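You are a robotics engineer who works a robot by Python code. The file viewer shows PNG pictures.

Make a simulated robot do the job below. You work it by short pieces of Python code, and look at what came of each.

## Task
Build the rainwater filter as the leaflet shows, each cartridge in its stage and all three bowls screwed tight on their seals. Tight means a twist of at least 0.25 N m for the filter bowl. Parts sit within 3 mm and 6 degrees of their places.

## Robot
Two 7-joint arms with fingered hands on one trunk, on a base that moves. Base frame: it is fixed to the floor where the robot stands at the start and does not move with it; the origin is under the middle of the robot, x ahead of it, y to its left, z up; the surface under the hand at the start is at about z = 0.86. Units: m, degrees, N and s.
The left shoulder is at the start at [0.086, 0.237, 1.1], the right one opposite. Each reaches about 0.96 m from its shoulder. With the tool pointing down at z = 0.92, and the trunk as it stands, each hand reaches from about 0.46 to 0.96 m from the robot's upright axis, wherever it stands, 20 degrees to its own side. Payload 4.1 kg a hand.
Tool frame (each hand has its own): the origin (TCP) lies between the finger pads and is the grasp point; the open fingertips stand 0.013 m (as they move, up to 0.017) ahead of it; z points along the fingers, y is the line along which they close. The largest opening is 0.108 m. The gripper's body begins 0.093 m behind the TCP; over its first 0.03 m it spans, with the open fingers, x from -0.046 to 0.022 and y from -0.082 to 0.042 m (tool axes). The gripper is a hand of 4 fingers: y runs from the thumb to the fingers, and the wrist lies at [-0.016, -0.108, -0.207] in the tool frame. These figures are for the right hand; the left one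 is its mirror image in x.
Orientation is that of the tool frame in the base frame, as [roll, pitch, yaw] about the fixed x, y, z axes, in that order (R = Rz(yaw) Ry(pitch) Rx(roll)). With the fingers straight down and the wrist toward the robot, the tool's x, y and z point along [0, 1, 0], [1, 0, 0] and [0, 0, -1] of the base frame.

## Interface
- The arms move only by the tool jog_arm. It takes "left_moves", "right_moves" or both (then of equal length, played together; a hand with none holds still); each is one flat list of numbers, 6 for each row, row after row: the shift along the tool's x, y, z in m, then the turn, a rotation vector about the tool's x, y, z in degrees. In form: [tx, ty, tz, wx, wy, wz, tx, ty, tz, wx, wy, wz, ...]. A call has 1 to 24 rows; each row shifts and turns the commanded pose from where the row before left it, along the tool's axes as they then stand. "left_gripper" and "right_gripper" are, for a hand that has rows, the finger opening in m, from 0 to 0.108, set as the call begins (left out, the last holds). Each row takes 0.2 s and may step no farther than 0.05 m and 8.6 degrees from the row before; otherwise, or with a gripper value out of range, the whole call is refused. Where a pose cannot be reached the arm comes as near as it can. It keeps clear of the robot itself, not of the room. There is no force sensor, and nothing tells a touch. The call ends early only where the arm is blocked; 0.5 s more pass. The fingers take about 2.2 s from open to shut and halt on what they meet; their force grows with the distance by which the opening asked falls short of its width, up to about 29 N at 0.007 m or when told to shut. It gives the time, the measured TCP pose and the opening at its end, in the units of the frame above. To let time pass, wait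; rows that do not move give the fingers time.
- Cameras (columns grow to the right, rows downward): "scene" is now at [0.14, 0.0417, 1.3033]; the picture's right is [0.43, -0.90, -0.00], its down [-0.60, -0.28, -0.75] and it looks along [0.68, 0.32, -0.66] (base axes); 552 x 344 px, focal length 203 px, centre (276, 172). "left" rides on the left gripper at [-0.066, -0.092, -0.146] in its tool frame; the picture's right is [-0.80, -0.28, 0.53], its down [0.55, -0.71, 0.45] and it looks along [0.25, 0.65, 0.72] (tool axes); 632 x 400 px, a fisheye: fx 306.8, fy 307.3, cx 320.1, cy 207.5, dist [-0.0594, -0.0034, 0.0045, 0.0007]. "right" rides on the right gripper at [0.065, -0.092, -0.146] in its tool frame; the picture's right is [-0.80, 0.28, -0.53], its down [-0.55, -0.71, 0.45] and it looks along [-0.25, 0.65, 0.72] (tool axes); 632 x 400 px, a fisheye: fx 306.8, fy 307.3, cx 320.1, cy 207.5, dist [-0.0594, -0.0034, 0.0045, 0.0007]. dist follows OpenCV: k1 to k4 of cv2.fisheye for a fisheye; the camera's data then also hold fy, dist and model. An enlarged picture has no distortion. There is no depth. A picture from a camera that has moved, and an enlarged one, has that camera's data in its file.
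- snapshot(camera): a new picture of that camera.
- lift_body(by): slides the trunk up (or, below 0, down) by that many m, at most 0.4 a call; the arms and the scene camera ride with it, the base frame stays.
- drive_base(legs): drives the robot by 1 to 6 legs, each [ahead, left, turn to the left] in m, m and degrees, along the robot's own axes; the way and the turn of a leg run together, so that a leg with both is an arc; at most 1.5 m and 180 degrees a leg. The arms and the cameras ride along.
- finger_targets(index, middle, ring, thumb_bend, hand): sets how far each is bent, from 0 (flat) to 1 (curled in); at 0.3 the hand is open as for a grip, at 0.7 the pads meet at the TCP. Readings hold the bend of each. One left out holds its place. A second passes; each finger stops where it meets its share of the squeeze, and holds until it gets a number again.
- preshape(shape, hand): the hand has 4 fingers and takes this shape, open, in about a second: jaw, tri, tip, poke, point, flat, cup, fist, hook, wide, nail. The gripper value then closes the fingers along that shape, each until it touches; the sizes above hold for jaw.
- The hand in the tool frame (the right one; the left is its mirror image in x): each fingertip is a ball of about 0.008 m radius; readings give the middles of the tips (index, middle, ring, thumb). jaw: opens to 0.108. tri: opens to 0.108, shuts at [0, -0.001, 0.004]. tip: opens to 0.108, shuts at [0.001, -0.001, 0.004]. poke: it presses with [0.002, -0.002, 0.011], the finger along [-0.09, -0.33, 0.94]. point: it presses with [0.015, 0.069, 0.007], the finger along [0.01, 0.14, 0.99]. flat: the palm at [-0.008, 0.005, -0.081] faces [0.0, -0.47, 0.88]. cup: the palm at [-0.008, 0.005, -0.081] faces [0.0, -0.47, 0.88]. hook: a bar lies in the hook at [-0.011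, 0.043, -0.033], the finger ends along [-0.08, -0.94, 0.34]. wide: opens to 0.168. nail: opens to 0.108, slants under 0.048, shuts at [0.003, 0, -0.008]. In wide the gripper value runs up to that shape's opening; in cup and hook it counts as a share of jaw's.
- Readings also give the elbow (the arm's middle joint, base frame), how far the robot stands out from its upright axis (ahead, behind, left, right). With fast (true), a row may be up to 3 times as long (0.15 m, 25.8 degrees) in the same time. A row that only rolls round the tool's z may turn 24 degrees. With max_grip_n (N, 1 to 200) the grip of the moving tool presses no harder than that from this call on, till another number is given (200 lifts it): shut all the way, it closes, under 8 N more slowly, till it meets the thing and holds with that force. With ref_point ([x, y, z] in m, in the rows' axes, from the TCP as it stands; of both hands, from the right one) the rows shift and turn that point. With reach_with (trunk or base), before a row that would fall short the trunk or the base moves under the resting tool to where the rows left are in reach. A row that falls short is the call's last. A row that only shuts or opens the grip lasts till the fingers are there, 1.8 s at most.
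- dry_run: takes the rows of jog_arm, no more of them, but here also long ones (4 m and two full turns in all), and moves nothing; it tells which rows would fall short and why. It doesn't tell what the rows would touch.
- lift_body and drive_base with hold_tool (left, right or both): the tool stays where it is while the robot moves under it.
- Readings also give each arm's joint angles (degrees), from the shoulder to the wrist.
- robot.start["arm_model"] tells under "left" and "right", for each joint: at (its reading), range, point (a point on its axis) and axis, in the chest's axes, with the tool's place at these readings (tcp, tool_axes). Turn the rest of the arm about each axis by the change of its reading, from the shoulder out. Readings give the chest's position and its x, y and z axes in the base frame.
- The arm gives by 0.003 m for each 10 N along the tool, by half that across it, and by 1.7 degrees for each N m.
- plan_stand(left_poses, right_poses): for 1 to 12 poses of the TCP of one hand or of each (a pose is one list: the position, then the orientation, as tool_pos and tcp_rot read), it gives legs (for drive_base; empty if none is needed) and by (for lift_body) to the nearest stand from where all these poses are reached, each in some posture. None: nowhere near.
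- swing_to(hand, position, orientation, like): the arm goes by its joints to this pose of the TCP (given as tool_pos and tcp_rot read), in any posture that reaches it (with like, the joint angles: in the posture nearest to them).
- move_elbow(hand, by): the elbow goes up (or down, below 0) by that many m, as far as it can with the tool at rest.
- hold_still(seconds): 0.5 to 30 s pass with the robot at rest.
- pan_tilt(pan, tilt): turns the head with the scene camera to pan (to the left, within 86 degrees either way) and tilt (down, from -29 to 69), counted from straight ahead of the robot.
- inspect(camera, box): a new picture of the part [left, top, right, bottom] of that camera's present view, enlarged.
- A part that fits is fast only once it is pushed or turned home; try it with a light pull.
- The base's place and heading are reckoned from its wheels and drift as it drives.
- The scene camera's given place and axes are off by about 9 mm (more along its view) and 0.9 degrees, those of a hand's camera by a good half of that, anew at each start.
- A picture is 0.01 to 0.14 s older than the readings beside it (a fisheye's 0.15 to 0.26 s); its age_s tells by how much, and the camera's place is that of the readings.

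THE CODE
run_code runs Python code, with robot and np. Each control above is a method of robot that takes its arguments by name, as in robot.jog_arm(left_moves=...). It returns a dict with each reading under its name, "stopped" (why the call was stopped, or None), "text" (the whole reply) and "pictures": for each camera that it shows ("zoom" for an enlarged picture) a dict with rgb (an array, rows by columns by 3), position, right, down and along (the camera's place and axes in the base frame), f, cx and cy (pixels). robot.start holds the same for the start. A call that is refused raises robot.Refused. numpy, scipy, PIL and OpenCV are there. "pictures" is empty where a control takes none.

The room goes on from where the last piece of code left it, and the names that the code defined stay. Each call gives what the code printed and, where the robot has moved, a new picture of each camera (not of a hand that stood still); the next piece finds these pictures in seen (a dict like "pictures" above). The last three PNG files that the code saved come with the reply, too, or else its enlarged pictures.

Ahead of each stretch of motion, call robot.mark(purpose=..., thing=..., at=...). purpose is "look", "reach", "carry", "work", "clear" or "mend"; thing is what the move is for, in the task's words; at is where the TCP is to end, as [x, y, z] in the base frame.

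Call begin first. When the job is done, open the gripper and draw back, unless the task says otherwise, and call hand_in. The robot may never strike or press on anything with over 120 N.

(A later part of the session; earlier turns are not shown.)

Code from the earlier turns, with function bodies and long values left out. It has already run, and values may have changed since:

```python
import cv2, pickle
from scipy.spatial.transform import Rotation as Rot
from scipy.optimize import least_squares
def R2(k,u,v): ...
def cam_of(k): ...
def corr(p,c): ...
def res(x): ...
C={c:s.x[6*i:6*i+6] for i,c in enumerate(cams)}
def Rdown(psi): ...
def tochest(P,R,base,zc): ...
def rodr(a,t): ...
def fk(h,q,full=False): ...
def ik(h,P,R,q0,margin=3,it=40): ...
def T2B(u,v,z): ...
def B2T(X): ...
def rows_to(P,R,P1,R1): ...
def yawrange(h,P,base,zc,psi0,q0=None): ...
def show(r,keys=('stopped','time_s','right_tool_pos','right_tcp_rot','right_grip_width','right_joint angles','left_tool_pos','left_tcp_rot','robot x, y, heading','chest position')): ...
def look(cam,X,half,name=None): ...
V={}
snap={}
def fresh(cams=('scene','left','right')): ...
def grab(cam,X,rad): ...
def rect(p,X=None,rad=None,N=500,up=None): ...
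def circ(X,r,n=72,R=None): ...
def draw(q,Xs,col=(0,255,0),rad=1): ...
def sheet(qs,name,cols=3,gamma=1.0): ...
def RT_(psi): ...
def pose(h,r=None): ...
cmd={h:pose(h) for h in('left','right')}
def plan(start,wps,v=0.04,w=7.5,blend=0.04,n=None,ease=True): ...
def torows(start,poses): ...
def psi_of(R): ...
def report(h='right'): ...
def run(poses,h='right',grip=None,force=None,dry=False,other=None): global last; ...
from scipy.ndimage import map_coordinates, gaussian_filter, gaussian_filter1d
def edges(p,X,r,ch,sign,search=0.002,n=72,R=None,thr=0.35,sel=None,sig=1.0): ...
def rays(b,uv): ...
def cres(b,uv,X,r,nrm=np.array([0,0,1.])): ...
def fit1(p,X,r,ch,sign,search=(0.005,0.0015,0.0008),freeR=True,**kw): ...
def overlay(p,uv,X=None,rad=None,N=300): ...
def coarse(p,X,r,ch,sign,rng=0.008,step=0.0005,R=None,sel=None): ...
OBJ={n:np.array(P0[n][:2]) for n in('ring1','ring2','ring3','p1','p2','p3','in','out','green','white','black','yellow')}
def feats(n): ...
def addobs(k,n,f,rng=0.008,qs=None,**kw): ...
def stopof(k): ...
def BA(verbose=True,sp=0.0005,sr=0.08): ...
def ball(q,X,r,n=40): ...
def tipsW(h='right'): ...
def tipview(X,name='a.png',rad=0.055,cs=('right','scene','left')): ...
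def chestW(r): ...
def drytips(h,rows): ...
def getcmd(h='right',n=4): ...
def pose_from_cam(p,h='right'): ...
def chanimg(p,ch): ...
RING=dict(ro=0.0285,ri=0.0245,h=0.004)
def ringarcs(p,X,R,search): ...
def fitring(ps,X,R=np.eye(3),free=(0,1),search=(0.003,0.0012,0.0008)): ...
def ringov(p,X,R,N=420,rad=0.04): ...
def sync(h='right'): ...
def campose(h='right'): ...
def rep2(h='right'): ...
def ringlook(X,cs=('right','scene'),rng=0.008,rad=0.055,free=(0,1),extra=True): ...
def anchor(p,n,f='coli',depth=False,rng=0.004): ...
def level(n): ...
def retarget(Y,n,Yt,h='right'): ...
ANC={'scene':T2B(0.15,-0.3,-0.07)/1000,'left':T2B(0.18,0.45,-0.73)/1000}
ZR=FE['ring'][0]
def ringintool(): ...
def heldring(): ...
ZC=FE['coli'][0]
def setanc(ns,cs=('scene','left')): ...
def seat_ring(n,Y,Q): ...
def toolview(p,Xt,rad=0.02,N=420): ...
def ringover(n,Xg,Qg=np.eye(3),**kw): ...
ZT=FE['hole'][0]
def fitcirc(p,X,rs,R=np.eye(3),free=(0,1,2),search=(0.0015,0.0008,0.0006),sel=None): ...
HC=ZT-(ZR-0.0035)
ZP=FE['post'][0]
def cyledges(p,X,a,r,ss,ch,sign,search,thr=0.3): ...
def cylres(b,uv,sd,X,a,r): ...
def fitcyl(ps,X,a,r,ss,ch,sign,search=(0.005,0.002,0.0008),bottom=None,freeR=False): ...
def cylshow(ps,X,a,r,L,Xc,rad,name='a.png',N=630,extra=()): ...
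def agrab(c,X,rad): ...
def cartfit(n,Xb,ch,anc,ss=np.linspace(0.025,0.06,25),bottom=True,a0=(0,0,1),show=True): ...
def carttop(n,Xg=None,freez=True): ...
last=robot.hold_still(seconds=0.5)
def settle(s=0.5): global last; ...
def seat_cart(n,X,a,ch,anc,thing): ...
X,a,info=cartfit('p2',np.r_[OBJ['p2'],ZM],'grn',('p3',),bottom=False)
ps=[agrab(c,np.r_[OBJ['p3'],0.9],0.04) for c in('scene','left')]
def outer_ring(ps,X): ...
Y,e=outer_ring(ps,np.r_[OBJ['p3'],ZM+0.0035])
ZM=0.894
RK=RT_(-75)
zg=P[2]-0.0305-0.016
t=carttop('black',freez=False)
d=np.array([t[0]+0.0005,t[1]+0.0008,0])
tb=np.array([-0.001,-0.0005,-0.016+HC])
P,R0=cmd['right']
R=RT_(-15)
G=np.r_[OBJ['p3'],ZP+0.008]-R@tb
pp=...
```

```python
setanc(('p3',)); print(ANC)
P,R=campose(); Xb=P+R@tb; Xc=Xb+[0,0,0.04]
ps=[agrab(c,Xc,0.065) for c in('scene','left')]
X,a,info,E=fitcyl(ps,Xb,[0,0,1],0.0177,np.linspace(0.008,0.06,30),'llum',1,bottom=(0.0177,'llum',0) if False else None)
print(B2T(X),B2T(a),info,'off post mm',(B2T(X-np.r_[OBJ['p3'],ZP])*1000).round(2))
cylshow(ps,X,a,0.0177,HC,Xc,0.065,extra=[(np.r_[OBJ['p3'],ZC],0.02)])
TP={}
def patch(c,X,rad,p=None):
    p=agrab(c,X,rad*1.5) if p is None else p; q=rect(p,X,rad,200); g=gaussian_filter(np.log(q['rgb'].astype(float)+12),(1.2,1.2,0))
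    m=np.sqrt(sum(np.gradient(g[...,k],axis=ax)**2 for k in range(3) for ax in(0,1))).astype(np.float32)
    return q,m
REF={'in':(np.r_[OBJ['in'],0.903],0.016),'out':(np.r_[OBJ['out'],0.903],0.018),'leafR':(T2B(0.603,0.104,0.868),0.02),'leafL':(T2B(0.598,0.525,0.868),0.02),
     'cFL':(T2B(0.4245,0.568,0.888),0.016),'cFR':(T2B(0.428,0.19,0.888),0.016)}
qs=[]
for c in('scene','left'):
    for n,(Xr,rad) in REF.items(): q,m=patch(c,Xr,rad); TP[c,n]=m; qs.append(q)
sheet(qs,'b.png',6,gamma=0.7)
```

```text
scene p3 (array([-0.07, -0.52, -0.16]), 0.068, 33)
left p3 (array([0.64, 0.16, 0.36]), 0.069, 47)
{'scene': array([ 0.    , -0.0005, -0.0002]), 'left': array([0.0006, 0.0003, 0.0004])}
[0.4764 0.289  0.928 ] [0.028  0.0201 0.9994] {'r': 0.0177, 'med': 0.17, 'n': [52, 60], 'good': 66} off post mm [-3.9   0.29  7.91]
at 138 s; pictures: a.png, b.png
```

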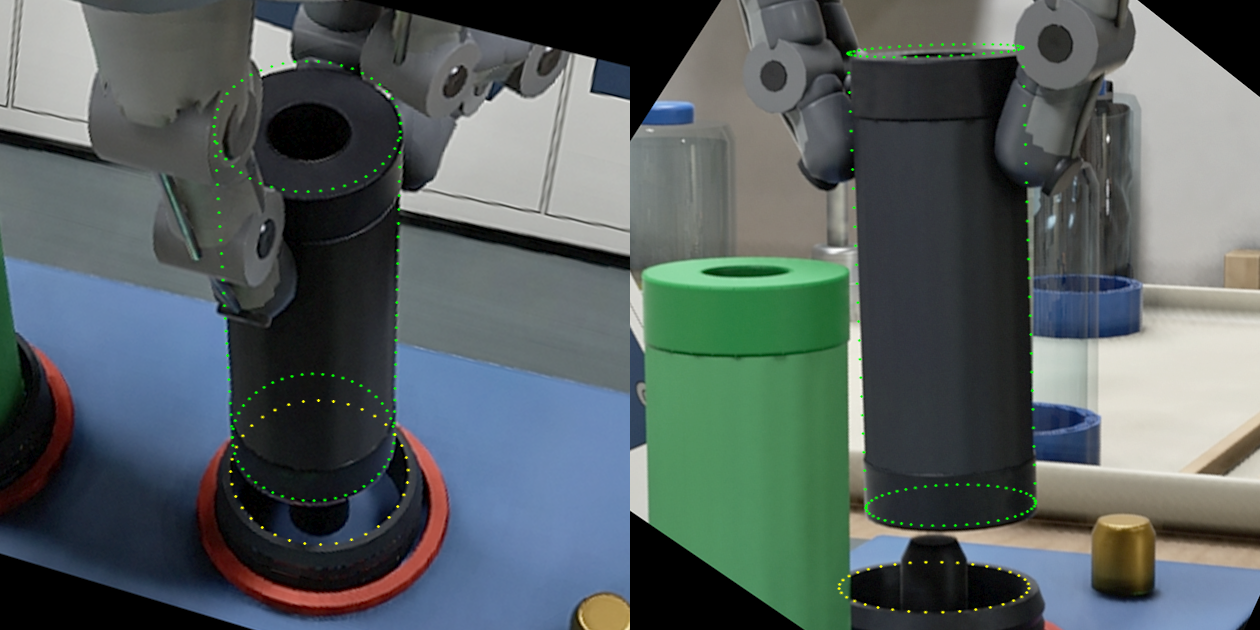

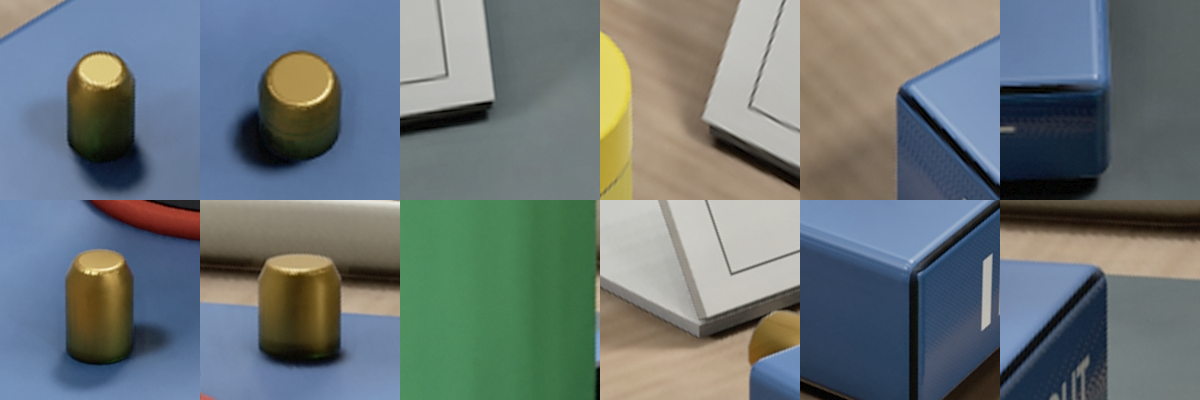

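```python
def shift(c,n):
    Xr,rad=REF[n]; p=grab(c,Xr,rad*1.5); q,m=patch(c,Xr,rad,p); T=TP[c,n]; k=30
    res=cv2.matchTemplate(m,T[k:-k,k:-k],cv2.TM_CCOEFF_NORMED); _,sc,_,(x,y)=cv2.minMaxLoc(res)
    if not(0<x<2*k and 0<y<2*k): return None,sc
    dx=x-k+0.5*(res[y,x-1]-res[y,x+1])/(res[y,x-1]-2*res[y,x]+res[y,x+1]); dy=y-k+0.5*(res[y-1,x]-res[y+1,x])/(res[y-1,x]-2*res[y,x]+res[y+1,x])
    return (dx*q['right']+dy*q['down'])*rad/100,sc
def setanc(ns=None,cs=('scene','left'),refs=('in','out','cFL','cFR'),verbose=False):
    fresh()
    for c in cs:
        es=[]
        for n in refs:
            d,sc=shift(c,n)
            if verbose: print(c,n,None if d is None else (B2T(d)*1000).round(2),round(sc,2))
            if d is not None and sc>0.75: es.append(d)
        if es: ANC[c]=np.median(es,0)
    print('anchors',{c:(B2T(ANC[c])*1000).round(2) for c in cs})
X=X-[0,0,0.001]
P,R=retarget(X,a,np.r_[OBJ['p3'],ZP+0.003]-T2B(0.0008,0,0)); P0_,R0=cmd['right']
run(plan(cmd['right'],[(P,R)],v=0.003,w=1.2)); settle(); setanc(verbose=True)
Xc=np.r_[OBJ['p3'],ZP+0.04]; ps=[agrab(c,Xc,0.065) for c in('scene','left')]
X,a,info,E=fitcyl(ps,np.r_[OBJ['p3'],ZP+0.003],[0,0,1],0.0177,np.linspace(0.012,0.06,30),'llum',1)
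print(B2T(X),B2T(a),info,'off post mm',(B2T(X-np.r_[OBJ['p3'],ZP])*1000).round(2))
cylshow(ps,X,a,0.0177,HC,Xc,0.065,extra=[(np.r_[OBJ['p3'],ZC],0.02)])
d=np.r_[OBJ['p3']-X[:2],0]
if np.linalg.norm(d)<0.003:
    P,R=cmd['right']; P=P+d; D=ZP+0.003-ZM
    run([(P+[0,0,-z],R) for z in(0.001,0.005,0.010,0.016,0.022,0.027,D+0.002,D+0.0045,D+0.0045)]); rep2()
    X,a,info=cartfit('p3',np.r_[OBJ['p3'],ZM],'llum',None,bottom=False)
```

```text
right T [0.4812 0.2886 1.0038] psi -14.72 meas-cmd mm [-0.73  0.96  1.05] deg [-0.18  0.21  0.29] w 0.026 stop None t 139.3
   q [124.5, 21.7, -97.5, 109.0, -97.0, 78.0, -52.0] bend [0.62, 0.62, 1.0, 0.58] tips [[0.0099, 0.0192, 0.0034], [-0.01, 0.02, 0.004], [-0.0268, -0.0036, -0.0709], [-0.0018, -0.0238, 0.0027]]
scene in [-0.02 -0.39 -0.3 ] 0.98
scene out [-0.12 -0.5  -0.1 ] 0.99
scene cFL [-0.02 -0.37 -0.3 ] 0.99
scene cFR [-0.14 -0.47 -0.07] 0.99
left in [0.51 0.17 0.32] 0.99
left out [0.53 0.08 0.32] 0.99
left cFL [0.54 0.12 0.31] 0.99
left cFR [0.51 0.04 0.31] 0.99
anchors {'scene': array([-0.07, -0.43, -0.2 ]), 'left': array([0.53, 0.1 , 0.31])}
[0.481  0.2883 0.923 ] [-0.0172  0.0013  0.9999] {'r': 0.0177, 'med': 0.099, 'n': [50, 60], 'good': 71} off post mm [ 0.65 -0.35  3.  ]
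right T [0.4814 0.2877 0.9736] psi -14.93 meas-cmd mm [ 0.13 -0.25  4.39] deg [-0.04 -0.04  0.08] w 0.0268 stop None t 142.1
   q [122.2, 19.4, -99.2, 108.8, -100.0, 77.2, -49.2] bend [0.62, 0.62, 1.0, 0.57] tips [[0.01, 0.0187, 0.0036], [-0.0109, 0.0182, 0.0034], [-0.0268, -0.0036, -0.0709], [-0.0006, -0.0238, 0.0033]]
   cam-derived [0.4813 0.2877 0.9732] -cmd mm [ 0.03 -0.21  3.96] deg [-0.11  0.03  0.14]
anchors {'scene': array([-0.1 , -0.45, -0.19]), 'left': array([0.57, 0.12, 0.3 ])}
[0.4801 0.2888 0.894 ] [0.0019 0.002  1.    ] {'r': 0.0177, 'med': 0.055, 'n': [37, 50], 'good': 45, 'top': 0.9895, 'tope': (0.183, 72, 0.0003)} off post mm [ -0.17   0.15 -26.05]
at 142 s; pictures: scene, right, a.png
```

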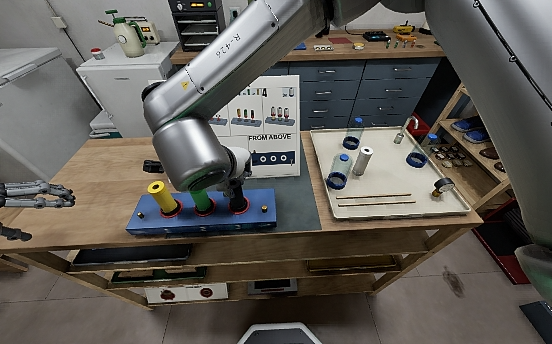

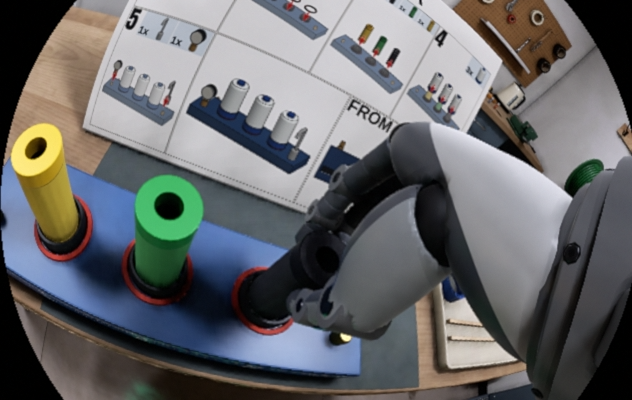

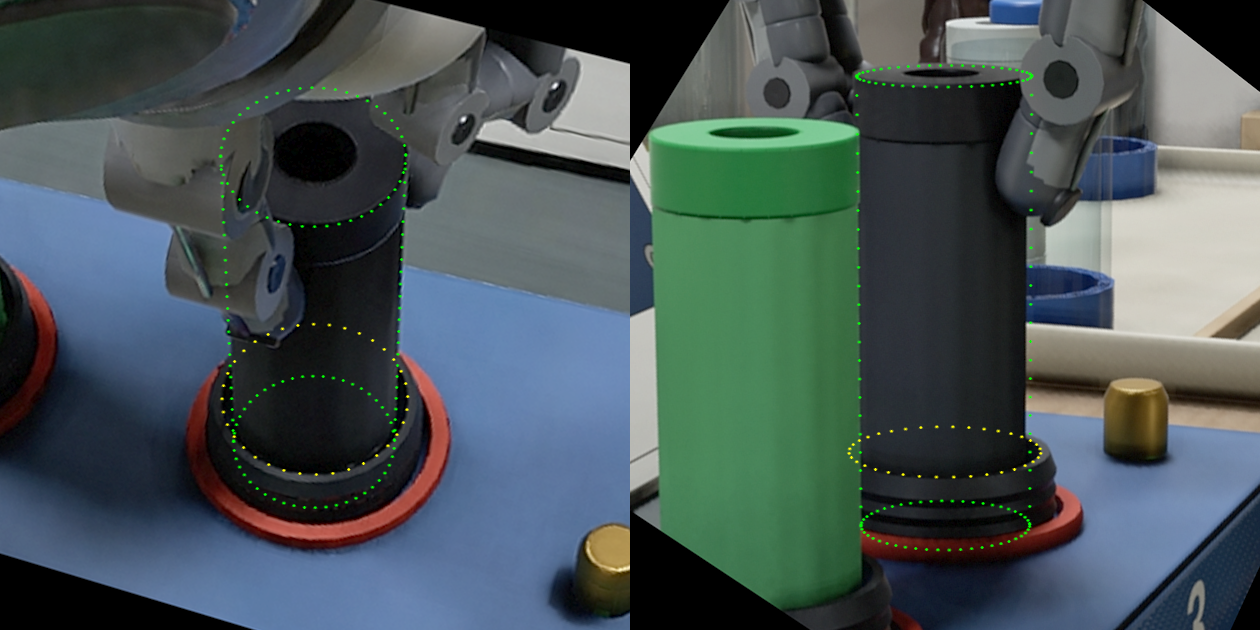

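```python
P,R=cmd['right']
robot.mark(purpose="clear",thing="black cartridge",at=[float(P[0]),float(P[1]),1.03])
run([(P+[0,0,0.003],R)],grip=0.05,force=200); run([cmd['right']],grip=0.05) if last['right_grip_width']<0.045 else None
fresh()
BW={'bA':T2B(0.572,-0.007,0),'bB':T2B(0.754,-0.106,0),'bC':T2B(0.649,-0.302,0)}
qsA=[rect(grab('scene',BW[n]+[0,0,0.92],0.07),N=630) for n in BW]+[rect(V['H_right_bB'],N=630)]
sheet(qsA,'a.png',2,gamma=0.8)
qsB=[rect(V['F_right_bB'],N=630),rect(V['F_right_bBb'],N=630),rect(grab('left',BW['bA']+[0,0,0.92],0.07),N=630),rect(V['G_right_bA'],N=630)]
sheet(qsB,'b.png',2,gamma=0.8)
```

```text
right T [0.4807 0.2873 0.9719] psi -14.83 meas-cmd mm [-0.57 -0.61 -0.31] deg [-0.21  0.11  0.18] w 0.033 stop None t 142.9
   q [122.2, 19.3, -99.2, 109.0, -100.0, 77.3, -49.0] bend [0.59, 0.59, 1.0, 0.55] tips [[0.01, 0.022, 0.0048], [-0.0096, 0.0223, 0.0032], [-0.0268, -0.0036, -0.0709], [-0.0021, -0.0265, 0.0023]]
right T [0.4807 0.2874 0.9721] psi -14.83 meas-cmd mm [-0.54 -0.51 -0.11] deg [-0.21  0.11  0.18] w 0.0509 stop None t 143.6
   q [122.2, 19.3, -99.2, 109.0, -100.0, 77.3, -49.0] bend [0.51, 0.52, 0.95, 0.5] tips [[0.01, 0.034, 0.0044], [-0.0099, 0.032, 0.0045], [-0.0267, -0.0071, -0.0596], [-0.0026, -0.0333, 0.003]]
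at 144 s; pictures: scene, right, a.png, b.png
```

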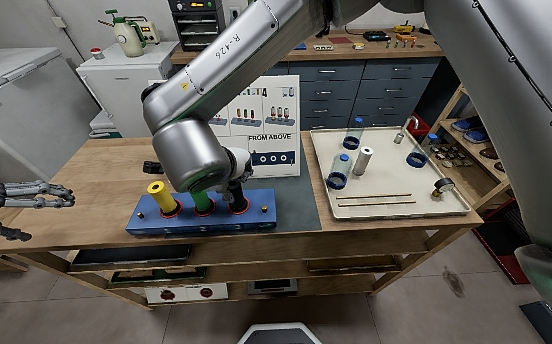

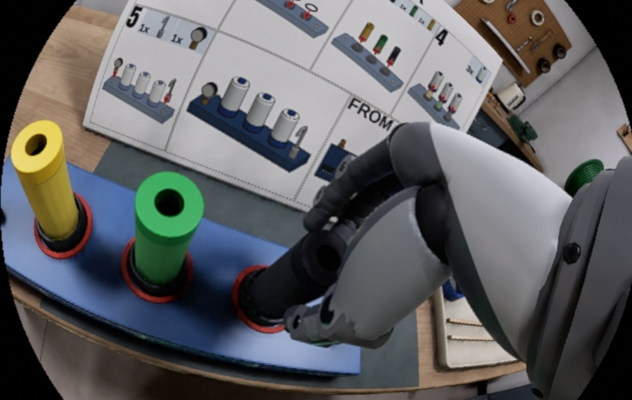

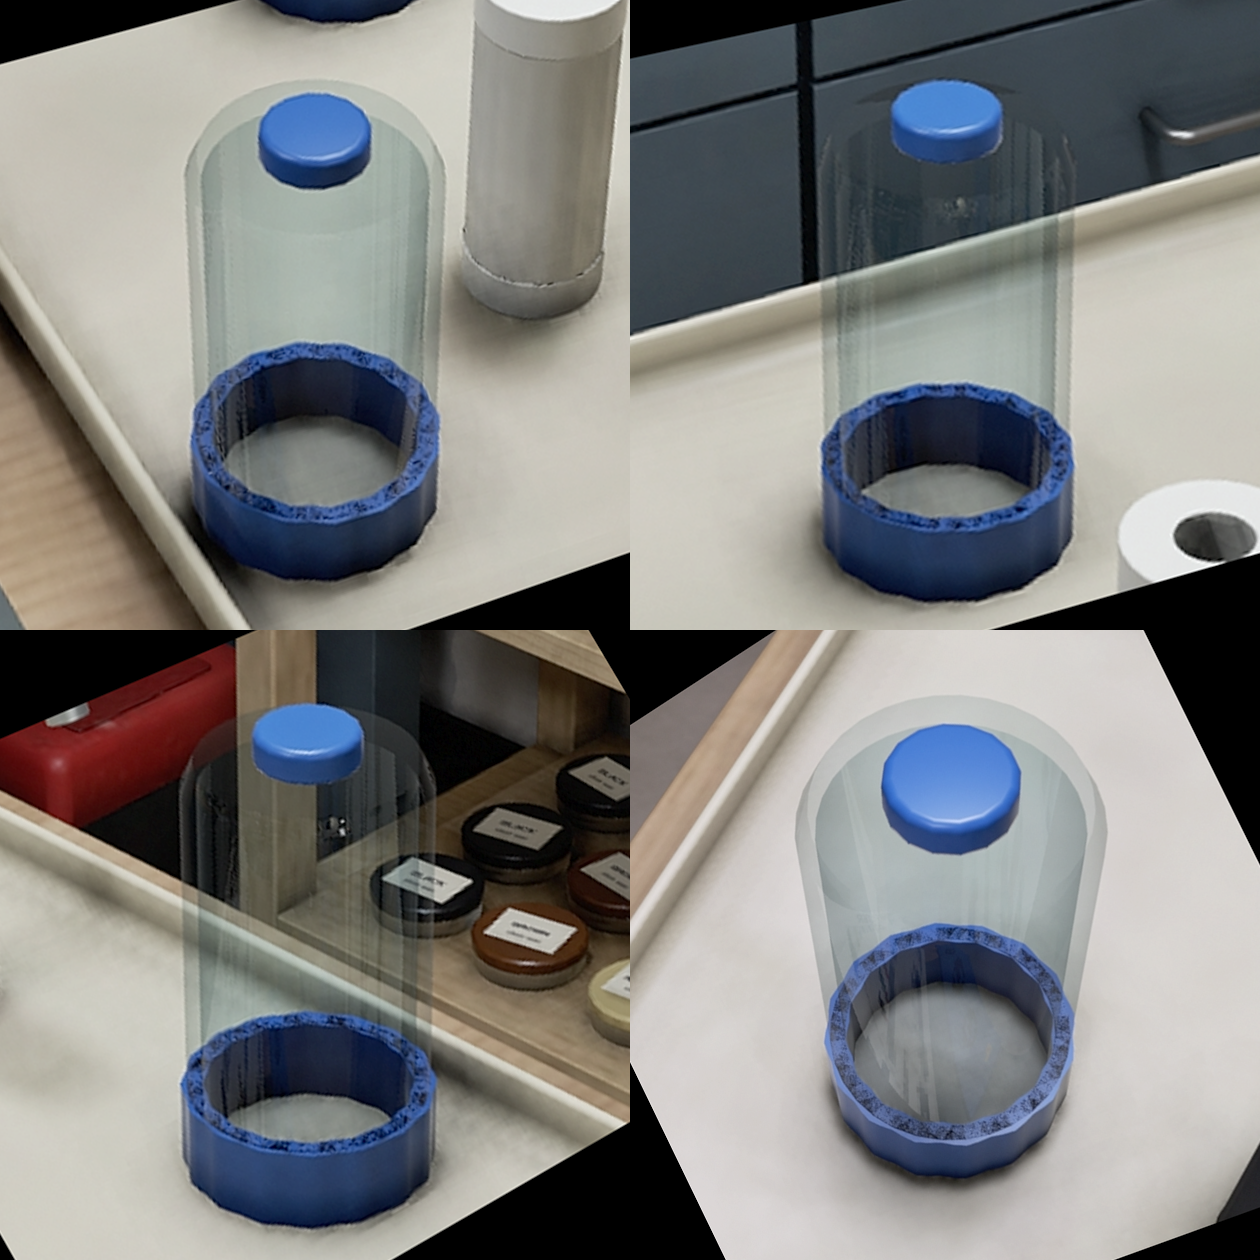

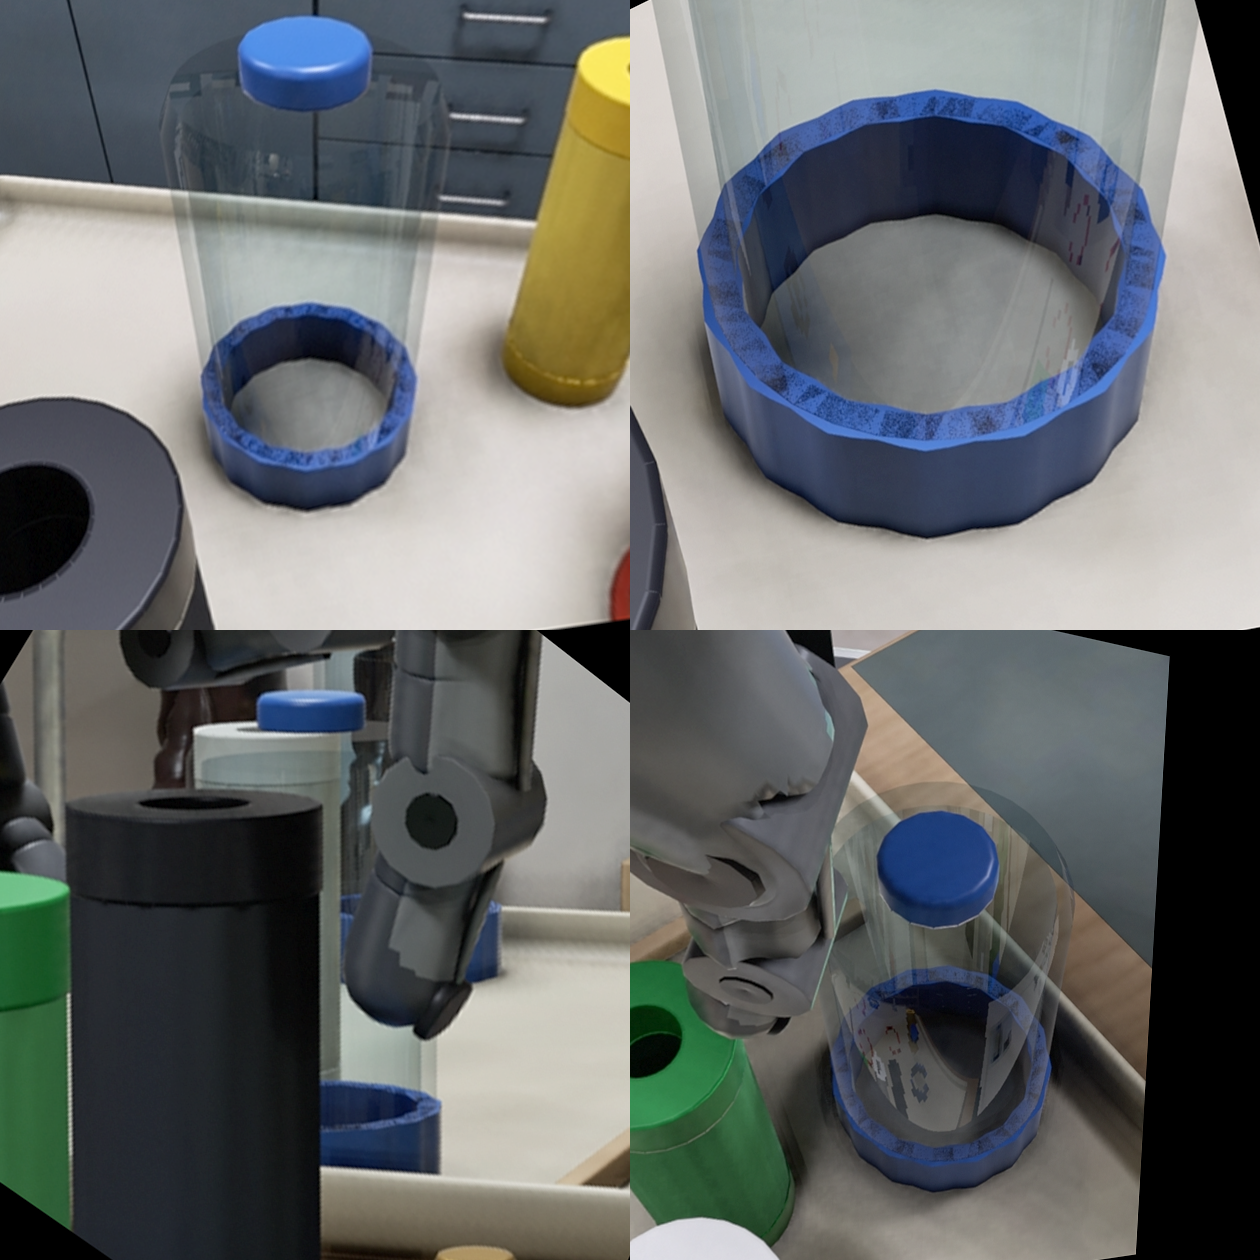

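```python
ZTRAY=ZR-0.0035
def bandfit0(p,Xg):
    b=corr(p,C[p['cam']]); X=np.array(Xg); r=0.0283; h=0.018
    for sr in(0.004,0.0015,0.001):
        w=X-b['position']; w[2]=0; w/=np.linalg.norm(w)
        u1=edges(p,X,r,'nblu',-1,sr,n=128,sel=lambda P:(P-X)@w<-0.004); u2=edges(p,X+[0,0,h],r,'nblu',-1,sr,n=128,sel=lambda P:(P-X)@w>0.004)
        s=least_squares(lambda x:np.r_[cres(b,u1,np.r_[x[:2],X[2]],x[2]),cres(b,u2,np.r_[x[:2],X[2]+x[3]],x[2])]*1000,np.r_[X[:2],r,h],loss='cauchy',f_scale=0.5,x_scale=0.001)
        X=np.r_[s.x[:2],X[2]]; r,h=s.x[2:]
    return X,r,h,np.median(np.abs(s.fun))
for n in BW:
    p=agrab('scene',BW[n]+[0,0,0.875],0.04); X,r,h,e=bandfit0(p,BW[n]+[0,0,ZTRAY]); OBJ[n]=X[:2]; print(n,B2T(X),r,h,e)
    p=agrab('scene',BW[n]+[0,0,0.97],0.025); b=corr(p,C['scene']); K=np.r_[X[:2],0.974]; rk=0.0117; hk=0.008
    for sr in(0.003,0.001):
        w=K-b['position']; w[2]=0; w/=np.linalg.norm(w)
        u1=edges(p,K-[0,0,hk],rk,'nblu',-1,sr,sel=lambda P:(P-K)@w<-0.002); u2=edges(p,K,rk,'nblu',-1,sr,sel=lambda P:(P-K)@w>0.002)
        lat=np.cross(w,[0,0,1.])
        s=least_squares(lambda x:np.r_[cres(b,u1,np.r_[X[:2],x[0]-x[2]]+lat*x[3],x[1]),cres(b,u2,np.r_[X[:2],x[0]]+lat*x[3],x[1])]*1000,[K[2],rk,hk,0],loss='cauchy',f_scale=0.3,x_scale=0.001)
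        K[2],rk,hk=s.x[:3]
    print('   knob top',K[2]-ZTRAY,rk,hk,s.x[3])
print(bandfit0(V['H_right_bB'],np.r_[OBJ['bB'],ZTRAY]),B2T(bandfit0(V['H_right_bB'],np.r_[OBJ['bB'],ZTRAY])[0]))
```

```text
bA [ 0.5715 -0.0064  0.8644] 0.028819198585508694 0.019073529921247938 0.1692545903480232
   knob top 0.11052106333023082 0.011443280985624922 0.006487007762327676 -8.654398042757749e-05
bB [ 0.7514 -0.1048  0.8644] 0.02883127904949678 0.019048814558268592 0.14287016922727874
   knob top 0.11101835213479727 0.011320785082535582 0.00720772331907683 -0.0002540953375319095
bC [ 0.6493 -0.2999  0.8644] 0.02866163733087938 0.01968239434148137 0.1403685684939035
   knob top 0.1111181918254518 0.011417397722506013 0.007072546613757976 -0.0002410132429166706
(array([0.7575, 0.0634, 0.8644]), np.float64(0.028739251094697892), np.float64(0.01937416965827814), np.float64(0.18237420682134303)) [ 0.7527 -0.106   0.8644]
at 144 s; pictures: 720_zoom.png, 721_zoom.png, 722_zoom.png
```

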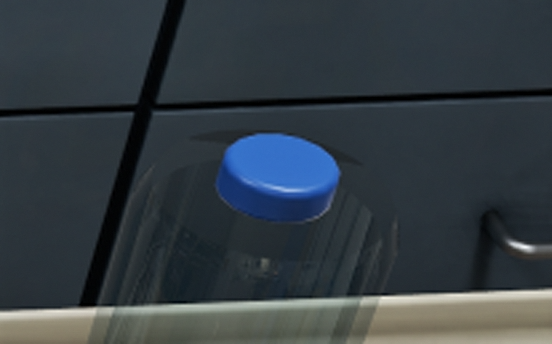

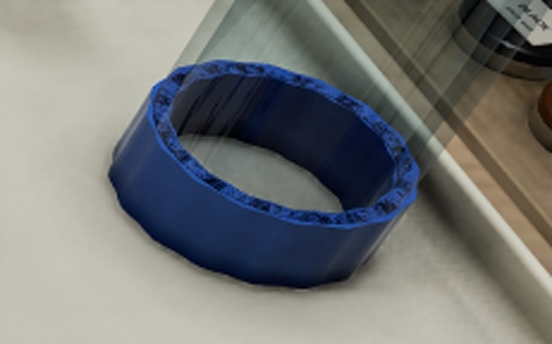

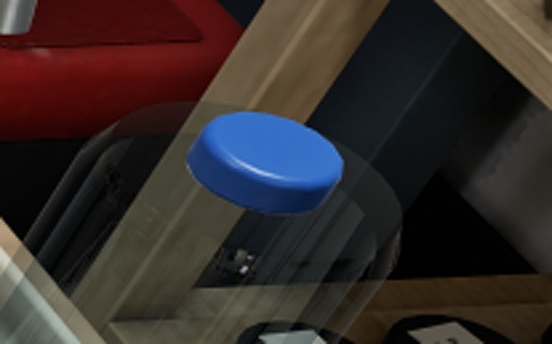

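```python
BH=dict(knob=0.111,rk=0.0114,hk=0.007,rb=0.0288,hb=0.019,r=0.0277); ZK=ZTRAY+0.111
P,R=cmd['right']; RA=RT_(5); G=np.r_[OBJ['bA'],0]-RA@[-0.001,-0.0003,0]
robot.mark(purpose="reach",thing="first bowl",at=[float(G[0]),float(G[1]),float(ZTRAY+0.085)])
pp=plan(cmd['right'],[(np.r_[P[:2],1.04],RT_(-14)),(G+[0,0,1.04],RA),(G+[0,0,ZK+0.022],RA)],v=0.046,w=8.2,blend=0.03); print(len(pp))
run(pp,grip=0.074); settle(); rep2()
def bandfit(ps,X,Q=np.eye(3),free=(0,1),search=(0.003,0.0015,0.001),knob=True,top=True):
    """X: middle of the bowl's mouth. Outlines of the band and of the knob."""
    X=np.array(X,float); free=list(free)
    for sr in search:
        arcs=[]
        for p in ps:
            b=corr(p,C[p['cam']]); n=Q[:,2]
            L=[(BH['rb'],0,-1)]+([(BH['rb'],BH['hb'],1)] if top else [])+([(BH['rk'],BH['knob'],1),(BH['rk'],BH['knob']-BH['hk'],-1)] if knob else [])
            for r,dz,far in L:
                Xc=X+n*dz; w=Xc-b['position']; hgt=-(w@n); w=w-n*(w@n); w/=np.linalg.norm(w)
                if hgt<0.01: continue
                uv=edges(p,Xc,r,'nblu',-1,sr,n=96 if r>0.02 else 48,R=Q,sel=lambda P:far*((P-Xc)@w)>0.12*r,thr=0.5)
                if len(uv): arcs.append((b,uv,r,dz))
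        def un(x):
            d=np.zeros(5); d[free]=x; return X+d[:3],Rot.from_rotvec([d[3]*10,d[4]*10,0]).as_matrix()@Q
        def f(x):
            Y,R=un(x); return np.concatenate([cres(b,uv,Y+R[:,2]*dz,r,R[:,2]) for b,uv,r,dz in arcs])*1000
        s=least_squares(f,np.zeros(len(free)),loss='cauchy',f_scale=0.35,x_scale=0.001); X,Q=un(s.x)
    return X,Q,round(float(np.median(np.abs(s.fun))),3),len(s.fun)
def bowlov(p,X,Q,Xc=None,rad=0.07,N=630,extra=()):
    q=rect(p,X+Q[:,2]*0.055 if Xc is None else Xc,rad,N)
    for r,dz in((BH['rb'],0),(BH['rb'],BH['hb']),(BH['rk'],BH['knob']),(BH['rk'],BH['knob']-BH['hk'])): draw(q,circ(X+Q[:,2]*dz,r,48 if r>0.02 else 24,Q))
    for c in extra: draw(q,circ(c[0],c[1],36),(255,255,0))
    return q
def bowlintool(n):
    snap['right']=robot.snapshot(camera='right')['pictures']['right']; P,R=pose_from_cam(snap['right'])
    X=np.r_[OBJ[n],ZTRAY]; p=grab('right',X+[0,0,0.06],0.06); X,Q,e,k=bandfit([p],X,free=(0,1),search=(0.006,0.003))
    X,Q,e,k=bandfit([p],X,free=(0,1,2),search=(0.002,0.001))
    t=R.T@(X+[0,0,0.085]-P); print(n,B2T(X),'grip point in tool',(t*1000).round(1),e,k); sheet([bowlov(p,X,Q,rad=0.06)],'a.png',1,gamma=0.8); return t
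t=bowlintool('bA')
```

```text
11
right T [ 0.5702 -0.0067  0.9992] psi 4.80 meas-cmd mm [-1.51 -1.33  1.79] deg [ 0.09  0.11 -0.2 ] w 0.0728 stop None t 146.3
   q [112.3, 73.8, -108.9, 121.7, -110.0, 52.3, -104.7] bend [0.43, 0.43, 0.95, 0.44] tips [[0.0101, 0.0445, 0.0049], [-0.0097, 0.0442, 0.0037], [-0.0274, -0.0075, -0.0603], [-0.005, -0.0455, 0.0027]]
   cam-derived [ 0.571  -0.0071  0.9996] -cmd mm [-0.66 -1.75  2.2 ] deg [ 0.06  0.14 -0.13]
bA [ 0.573  -0.0064  0.8641] grip point in tool [ 0.5  2.2 50.5] 0.163 113
at 147 s; pictures: scene, right, a.png
```

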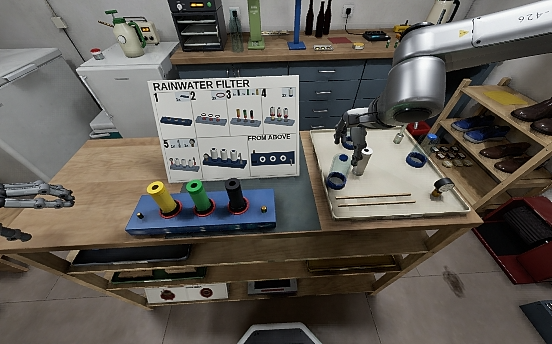

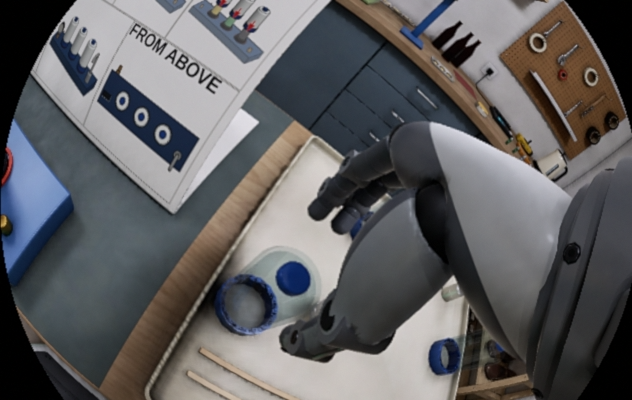

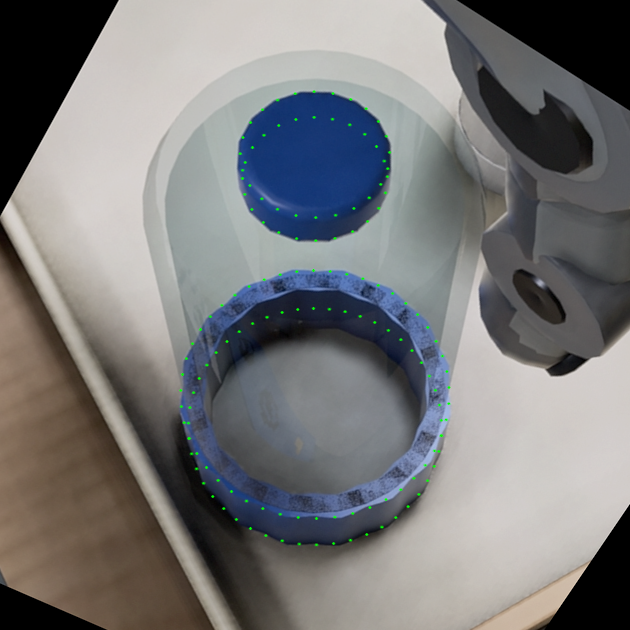

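```python
P,R=cmd['right']; G=P+R@[0.001,0.0022,0]; zg=P[2]-t[2]+0.001
run(plan(cmd['right'],[(np.r_[G[:2],zg],R)],v=0.016)); settle(); t=bowlintool('bA')
P,R=cmd['right']; d=np.array([t[0]+0.001,t[1]+0.0005,0])
if np.linalg.norm(d)>0.002: run([(P+R@d,R)])
run([cmd['right']],grip=0.0,force=20)
tb=np.array([-0.001,-0.0005,t[2]+0.085])
def drypath(wps):
    rows=[];c=cmd['right']
    for P_,R_ in wps: rows+=list(rows_to(c[0],c[1],P_,R_)); c=(P_,R_)
    print(robot.dry_run(right_moves=[float(x) for x in rows])['text'].split('right fingertips')[0])
P,R0=cmd['right']; G=np.r_[OBJ['p1'],0]
for ps in(60,70,80):
    drypath([(np.r_[P[:2],1.105],R0),(G+[0,0,1.10],RT_(ps)),(G+[0,0,0.99],RT_(ps))]+[(G+[0,0,0.985],RT_(x)) for x in range(ps-20,-111,-20)])
```

```text
right T [ 0.5732 -0.006   0.9499] psi 4.80 meas-cmd mm [-0.6  -1.88  1.95] deg [ 0.09  0.11 -0.2 ] w 0.0728 stop None t 148.0
   q [106.1, 70.5, -108.8, 122.0, -118.8, 51.4, -97.9] bend [0.43, 0.43, 0.95, 0.44] tips [[0.0101, 0.0445, 0.0049], [-0.0097, 0.0442, 0.0037], [-0.0274, -0.0075, -0.0603], [-0.005, -0.0455, 0.0027]]
bA [ 0.5725 -0.0055  0.8638] grip point in tool [ 0.5 -0.7 -1.3] 0.199 98
right T [ 0.5731 -0.0061  0.9495] psi 4.80 meas-cmd mm [-0.72 -1.95  1.55] deg [ 0.1   0.01 -0.2 ] w 0.0481 stop None t 150.2
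   q [106.0, 70.5, -108.8, 122.1, -118.9, 51.4, -97.8] bend [0.52, 0.52, 0.98, 0.54] tips [[0.0115, 0.0329, 0.0039], [-0.0095, 0.0323, 0.0039], [-0.027, -0.0082, -0.064], [-0.0032, -0.0325, 0.0032]]
right hand would fall short: row 9, 10, 11 (row 9: the arm would meet the robot's body; short by 0.0 m and 13.0 degrees; no clear posture reaches the last pose from here; it does with the base 0.071 m ahead and 0.071 to the left; it does with the tool turned by [15.0, 1.0, 0.0] degrees about the base axes; with reach_with the robot looks for a place from which the rows are in reach)

right hand would fall short: row 9, 10, 11, 12 (row 9: the arm would meet the robot's body; short by 0.0 m and 3.0 degrees; no clear posture reaches the last pose from here; it does with the base 0.071 m ahead and 0.071 to the left; it does with the tool turned by [15.0, -2.0, 0.0] degrees about the base axes; with reach_with the robot looks for a place from which the rows are in reach)

right hand would fall short: row 2, 10, 11, 12 (row 2: joint 7 at its end (1 is at the shoulder); short by 0.003 m and 1.0 degrees; no clear posture reaches the last pose from here; it does with the base 0.071 m ahead and 0.071 to the left; it does with the tool turned by [15.0, 1.0, 0.0] degrees about the base axes; with reach_with the robot looks for a place from which the rows are in reach)
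at 150 s; pictures: scene, right, a.png
```

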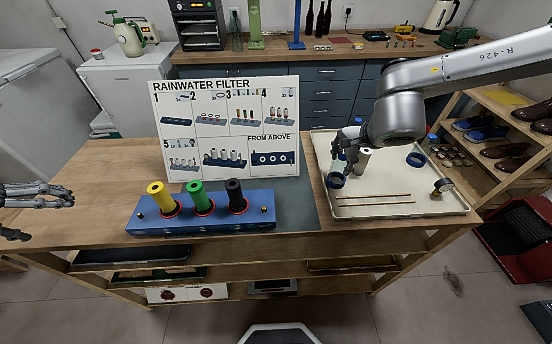

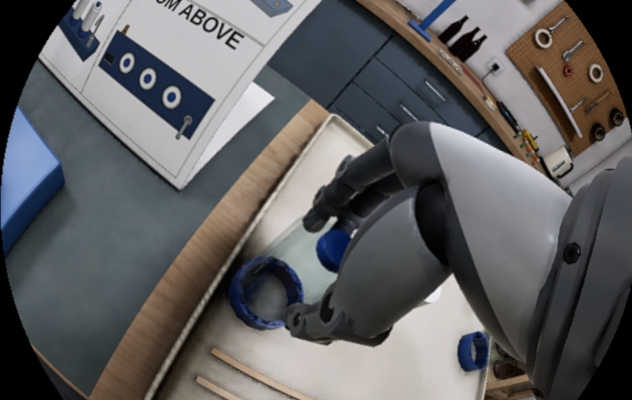

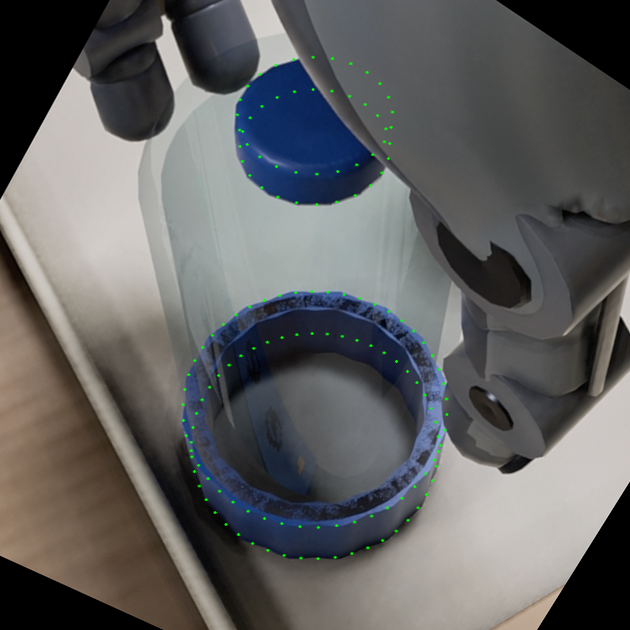

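```python
P,R0=cmd['right']; R=RT_(70); G=np.r_[OBJ['p1'],1.003]-R@tb
robot.mark(purpose="carry",thing="first bowl",at=[float(G[0]),float(G[1]),0.988])
pp=plan(cmd['right'],[(np.r_[P[:2],1.06],RT_(7)),(T2B(0.51,0.14,1.11),RT_(25)),(G+[0,0,0.02],RT_(68)),(G,R)],v=0.044,w=8,blend=0.03); print(len(pp)); print(np.array([B2T(p) for p,_ in pp]).round(3).tolist())
run(pp); settle(); rep2()
def bowlover(n,Xg,Q=np.eye(3),knob=False,search=(0.005,0.002,0.001),free=(0,1,2,3,4),anc=True):
    if anc: setanc()
    Xc=Xg+[0,0,0.055]; ps=[agrab(c,Xc,0.07) for c in('scene','left')]
    X,Q,e,k=bandfit(ps,Xg,Q,free=(0,1,2),search=search[:2],knob=knob)
    X,Q,e,k=bandfit(ps,X,Q,free=free,search=search[1:],knob=knob)
    print('bowl',B2T(X),B2T(Q[:,2]),e,k,'off axis, over seal mm',(B2T(X-np.r_[OBJ[n],ZM+0.0035])*1000).round(2))
    sheet([bowlov(p,X,Q,Xc,extra=[(np.r_[OBJ[n],0.9888],0.0177)]) for p in ps],'a.png',2,gamma=0.8); return X,Q
P,R=campose(); X,Q=bowlover('p1',P+R@tb)
```

```text
16
[[0.574, -0.004, 0.969], [0.574, -0.004, 1.012], [0.572, 0.0, 1.052], [0.559, 0.029, 1.072], [0.543, 0.066, 1.084], [0.526, 0.104, 1.097], [0.512, 0.142, 1.108], [0.506, 0.184, 1.11], [0.501, 0.227, 1.109], [0.497, 0.269, 1.109], [0.493, 0.312, 1.108], [0.489, 0.355, 1.108], [0.484, 0.397, 1.107], [0.48, 0.44, 1.107], [0.478, 0.464, 1.097], [0.477, 0.469, 1.087]]
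right T [0.4786 0.4699 1.0869] psi 70.10 meas-cmd mm [1.33 0.66 0.16] deg [-0.   0.   0.1] w 0.0462 stop None t 154.0
   q [114.9, 19.3, -84.0, 84.2, -76.8, 46.0, -159.2] bend [0.52, 0.52, 1.0, 0.55] tips [[0.0097, 0.0325, 0.004], [-0.0095, 0.0323, 0.0039], [-0.0283, -0.004, -0.0708], [-0.0022, -0.032, 0.0029]]
   cam-derived [0.4779 0.4684 1.0865] -cmd mm [ 0.6  -0.89 -0.27] deg [-0.02  0.07 -0.13]
anchors {'scene': array([-0.05, -0.48, -0.2 ]), 'left': array([0.61, 0.19, 0.22])}
bowl [0.4787 0.4694 1.0034] [-0.0175  0.0061  0.9998] 0.107 163 off axis, over seal mm [  0.63   0.9  105.9 ]
at 155 s; pictures: scene, right, a.png
```

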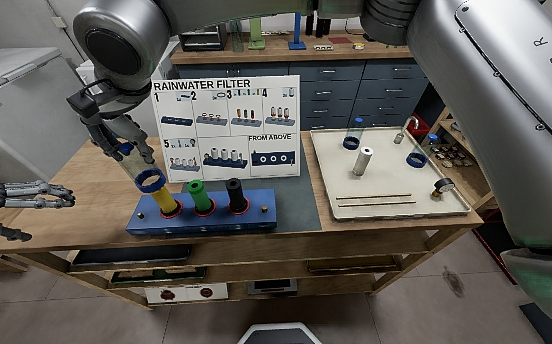

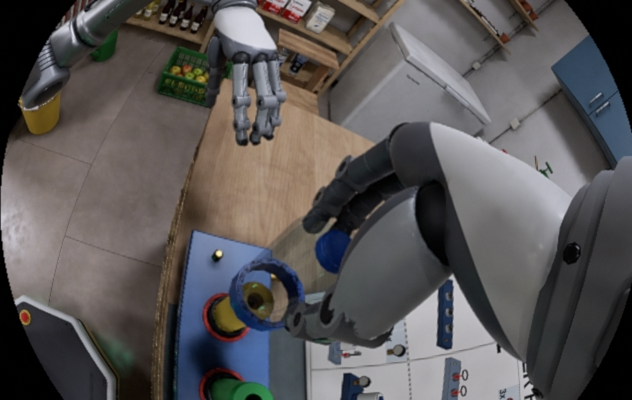

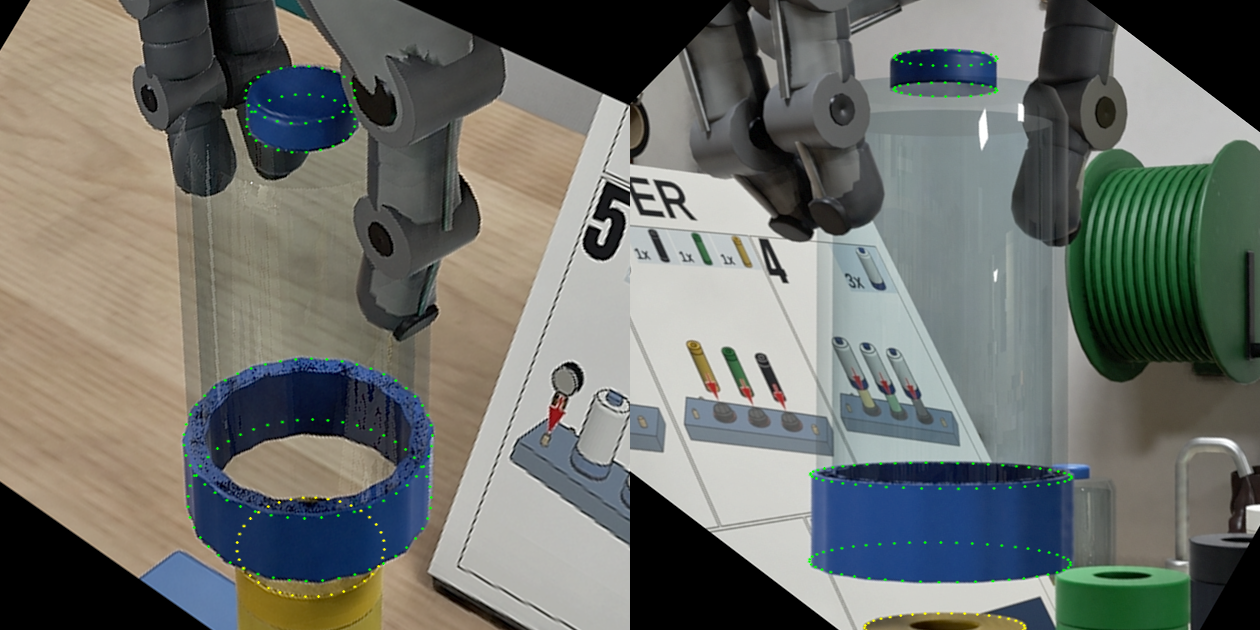

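```python
tgt=retarget(X,Q[:,2],np.r_[OBJ['p1'],ZC+0.004])
run(plan(cmd['right'],[tgt],v=0.018)); settle(); rep2()
X,Q=bowlover('p1',np.r_[OBJ['p1'],ZC+0.004],knob=True,search=(0.003,0.0015,0.001))
```

```text
right T [0.4765 0.4685 0.9991] psi 69.80 meas-cmd mm [-1.58  0.6   1.81] deg [-0.08 -0.25 -0.2 ] w 0.0462 stop None t 156.4
   q [110.6, 16.2, -90.3, 86.3, -84.1, 38.4, -153.5] bend [0.52, 0.52, 1.0, 0.55] tips [[0.0097, 0.0325, 0.004], [-0.0095, 0.0323, 0.0039], [-0.0283, -0.004, -0.0708], [-0.0022, -0.032, 0.0029]]
   cam-derived [0.4772 0.4671 0.9981] -cmd mm [-0.87 -0.79  0.84] deg [-0.06 -0.07 -0.04]
anchors {'scene': array([-0.07, -0.45, -0.18]), 'left': array([0.53, 0.06, 0.4 ])}
bowl [0.475  0.4679 0.9147] [0.0231 0.0106 0.9997] 0.217 170 off axis, over seal mm [-3.08 -0.6  17.18]
at 157 s; pictures: scene, right, a.png
```

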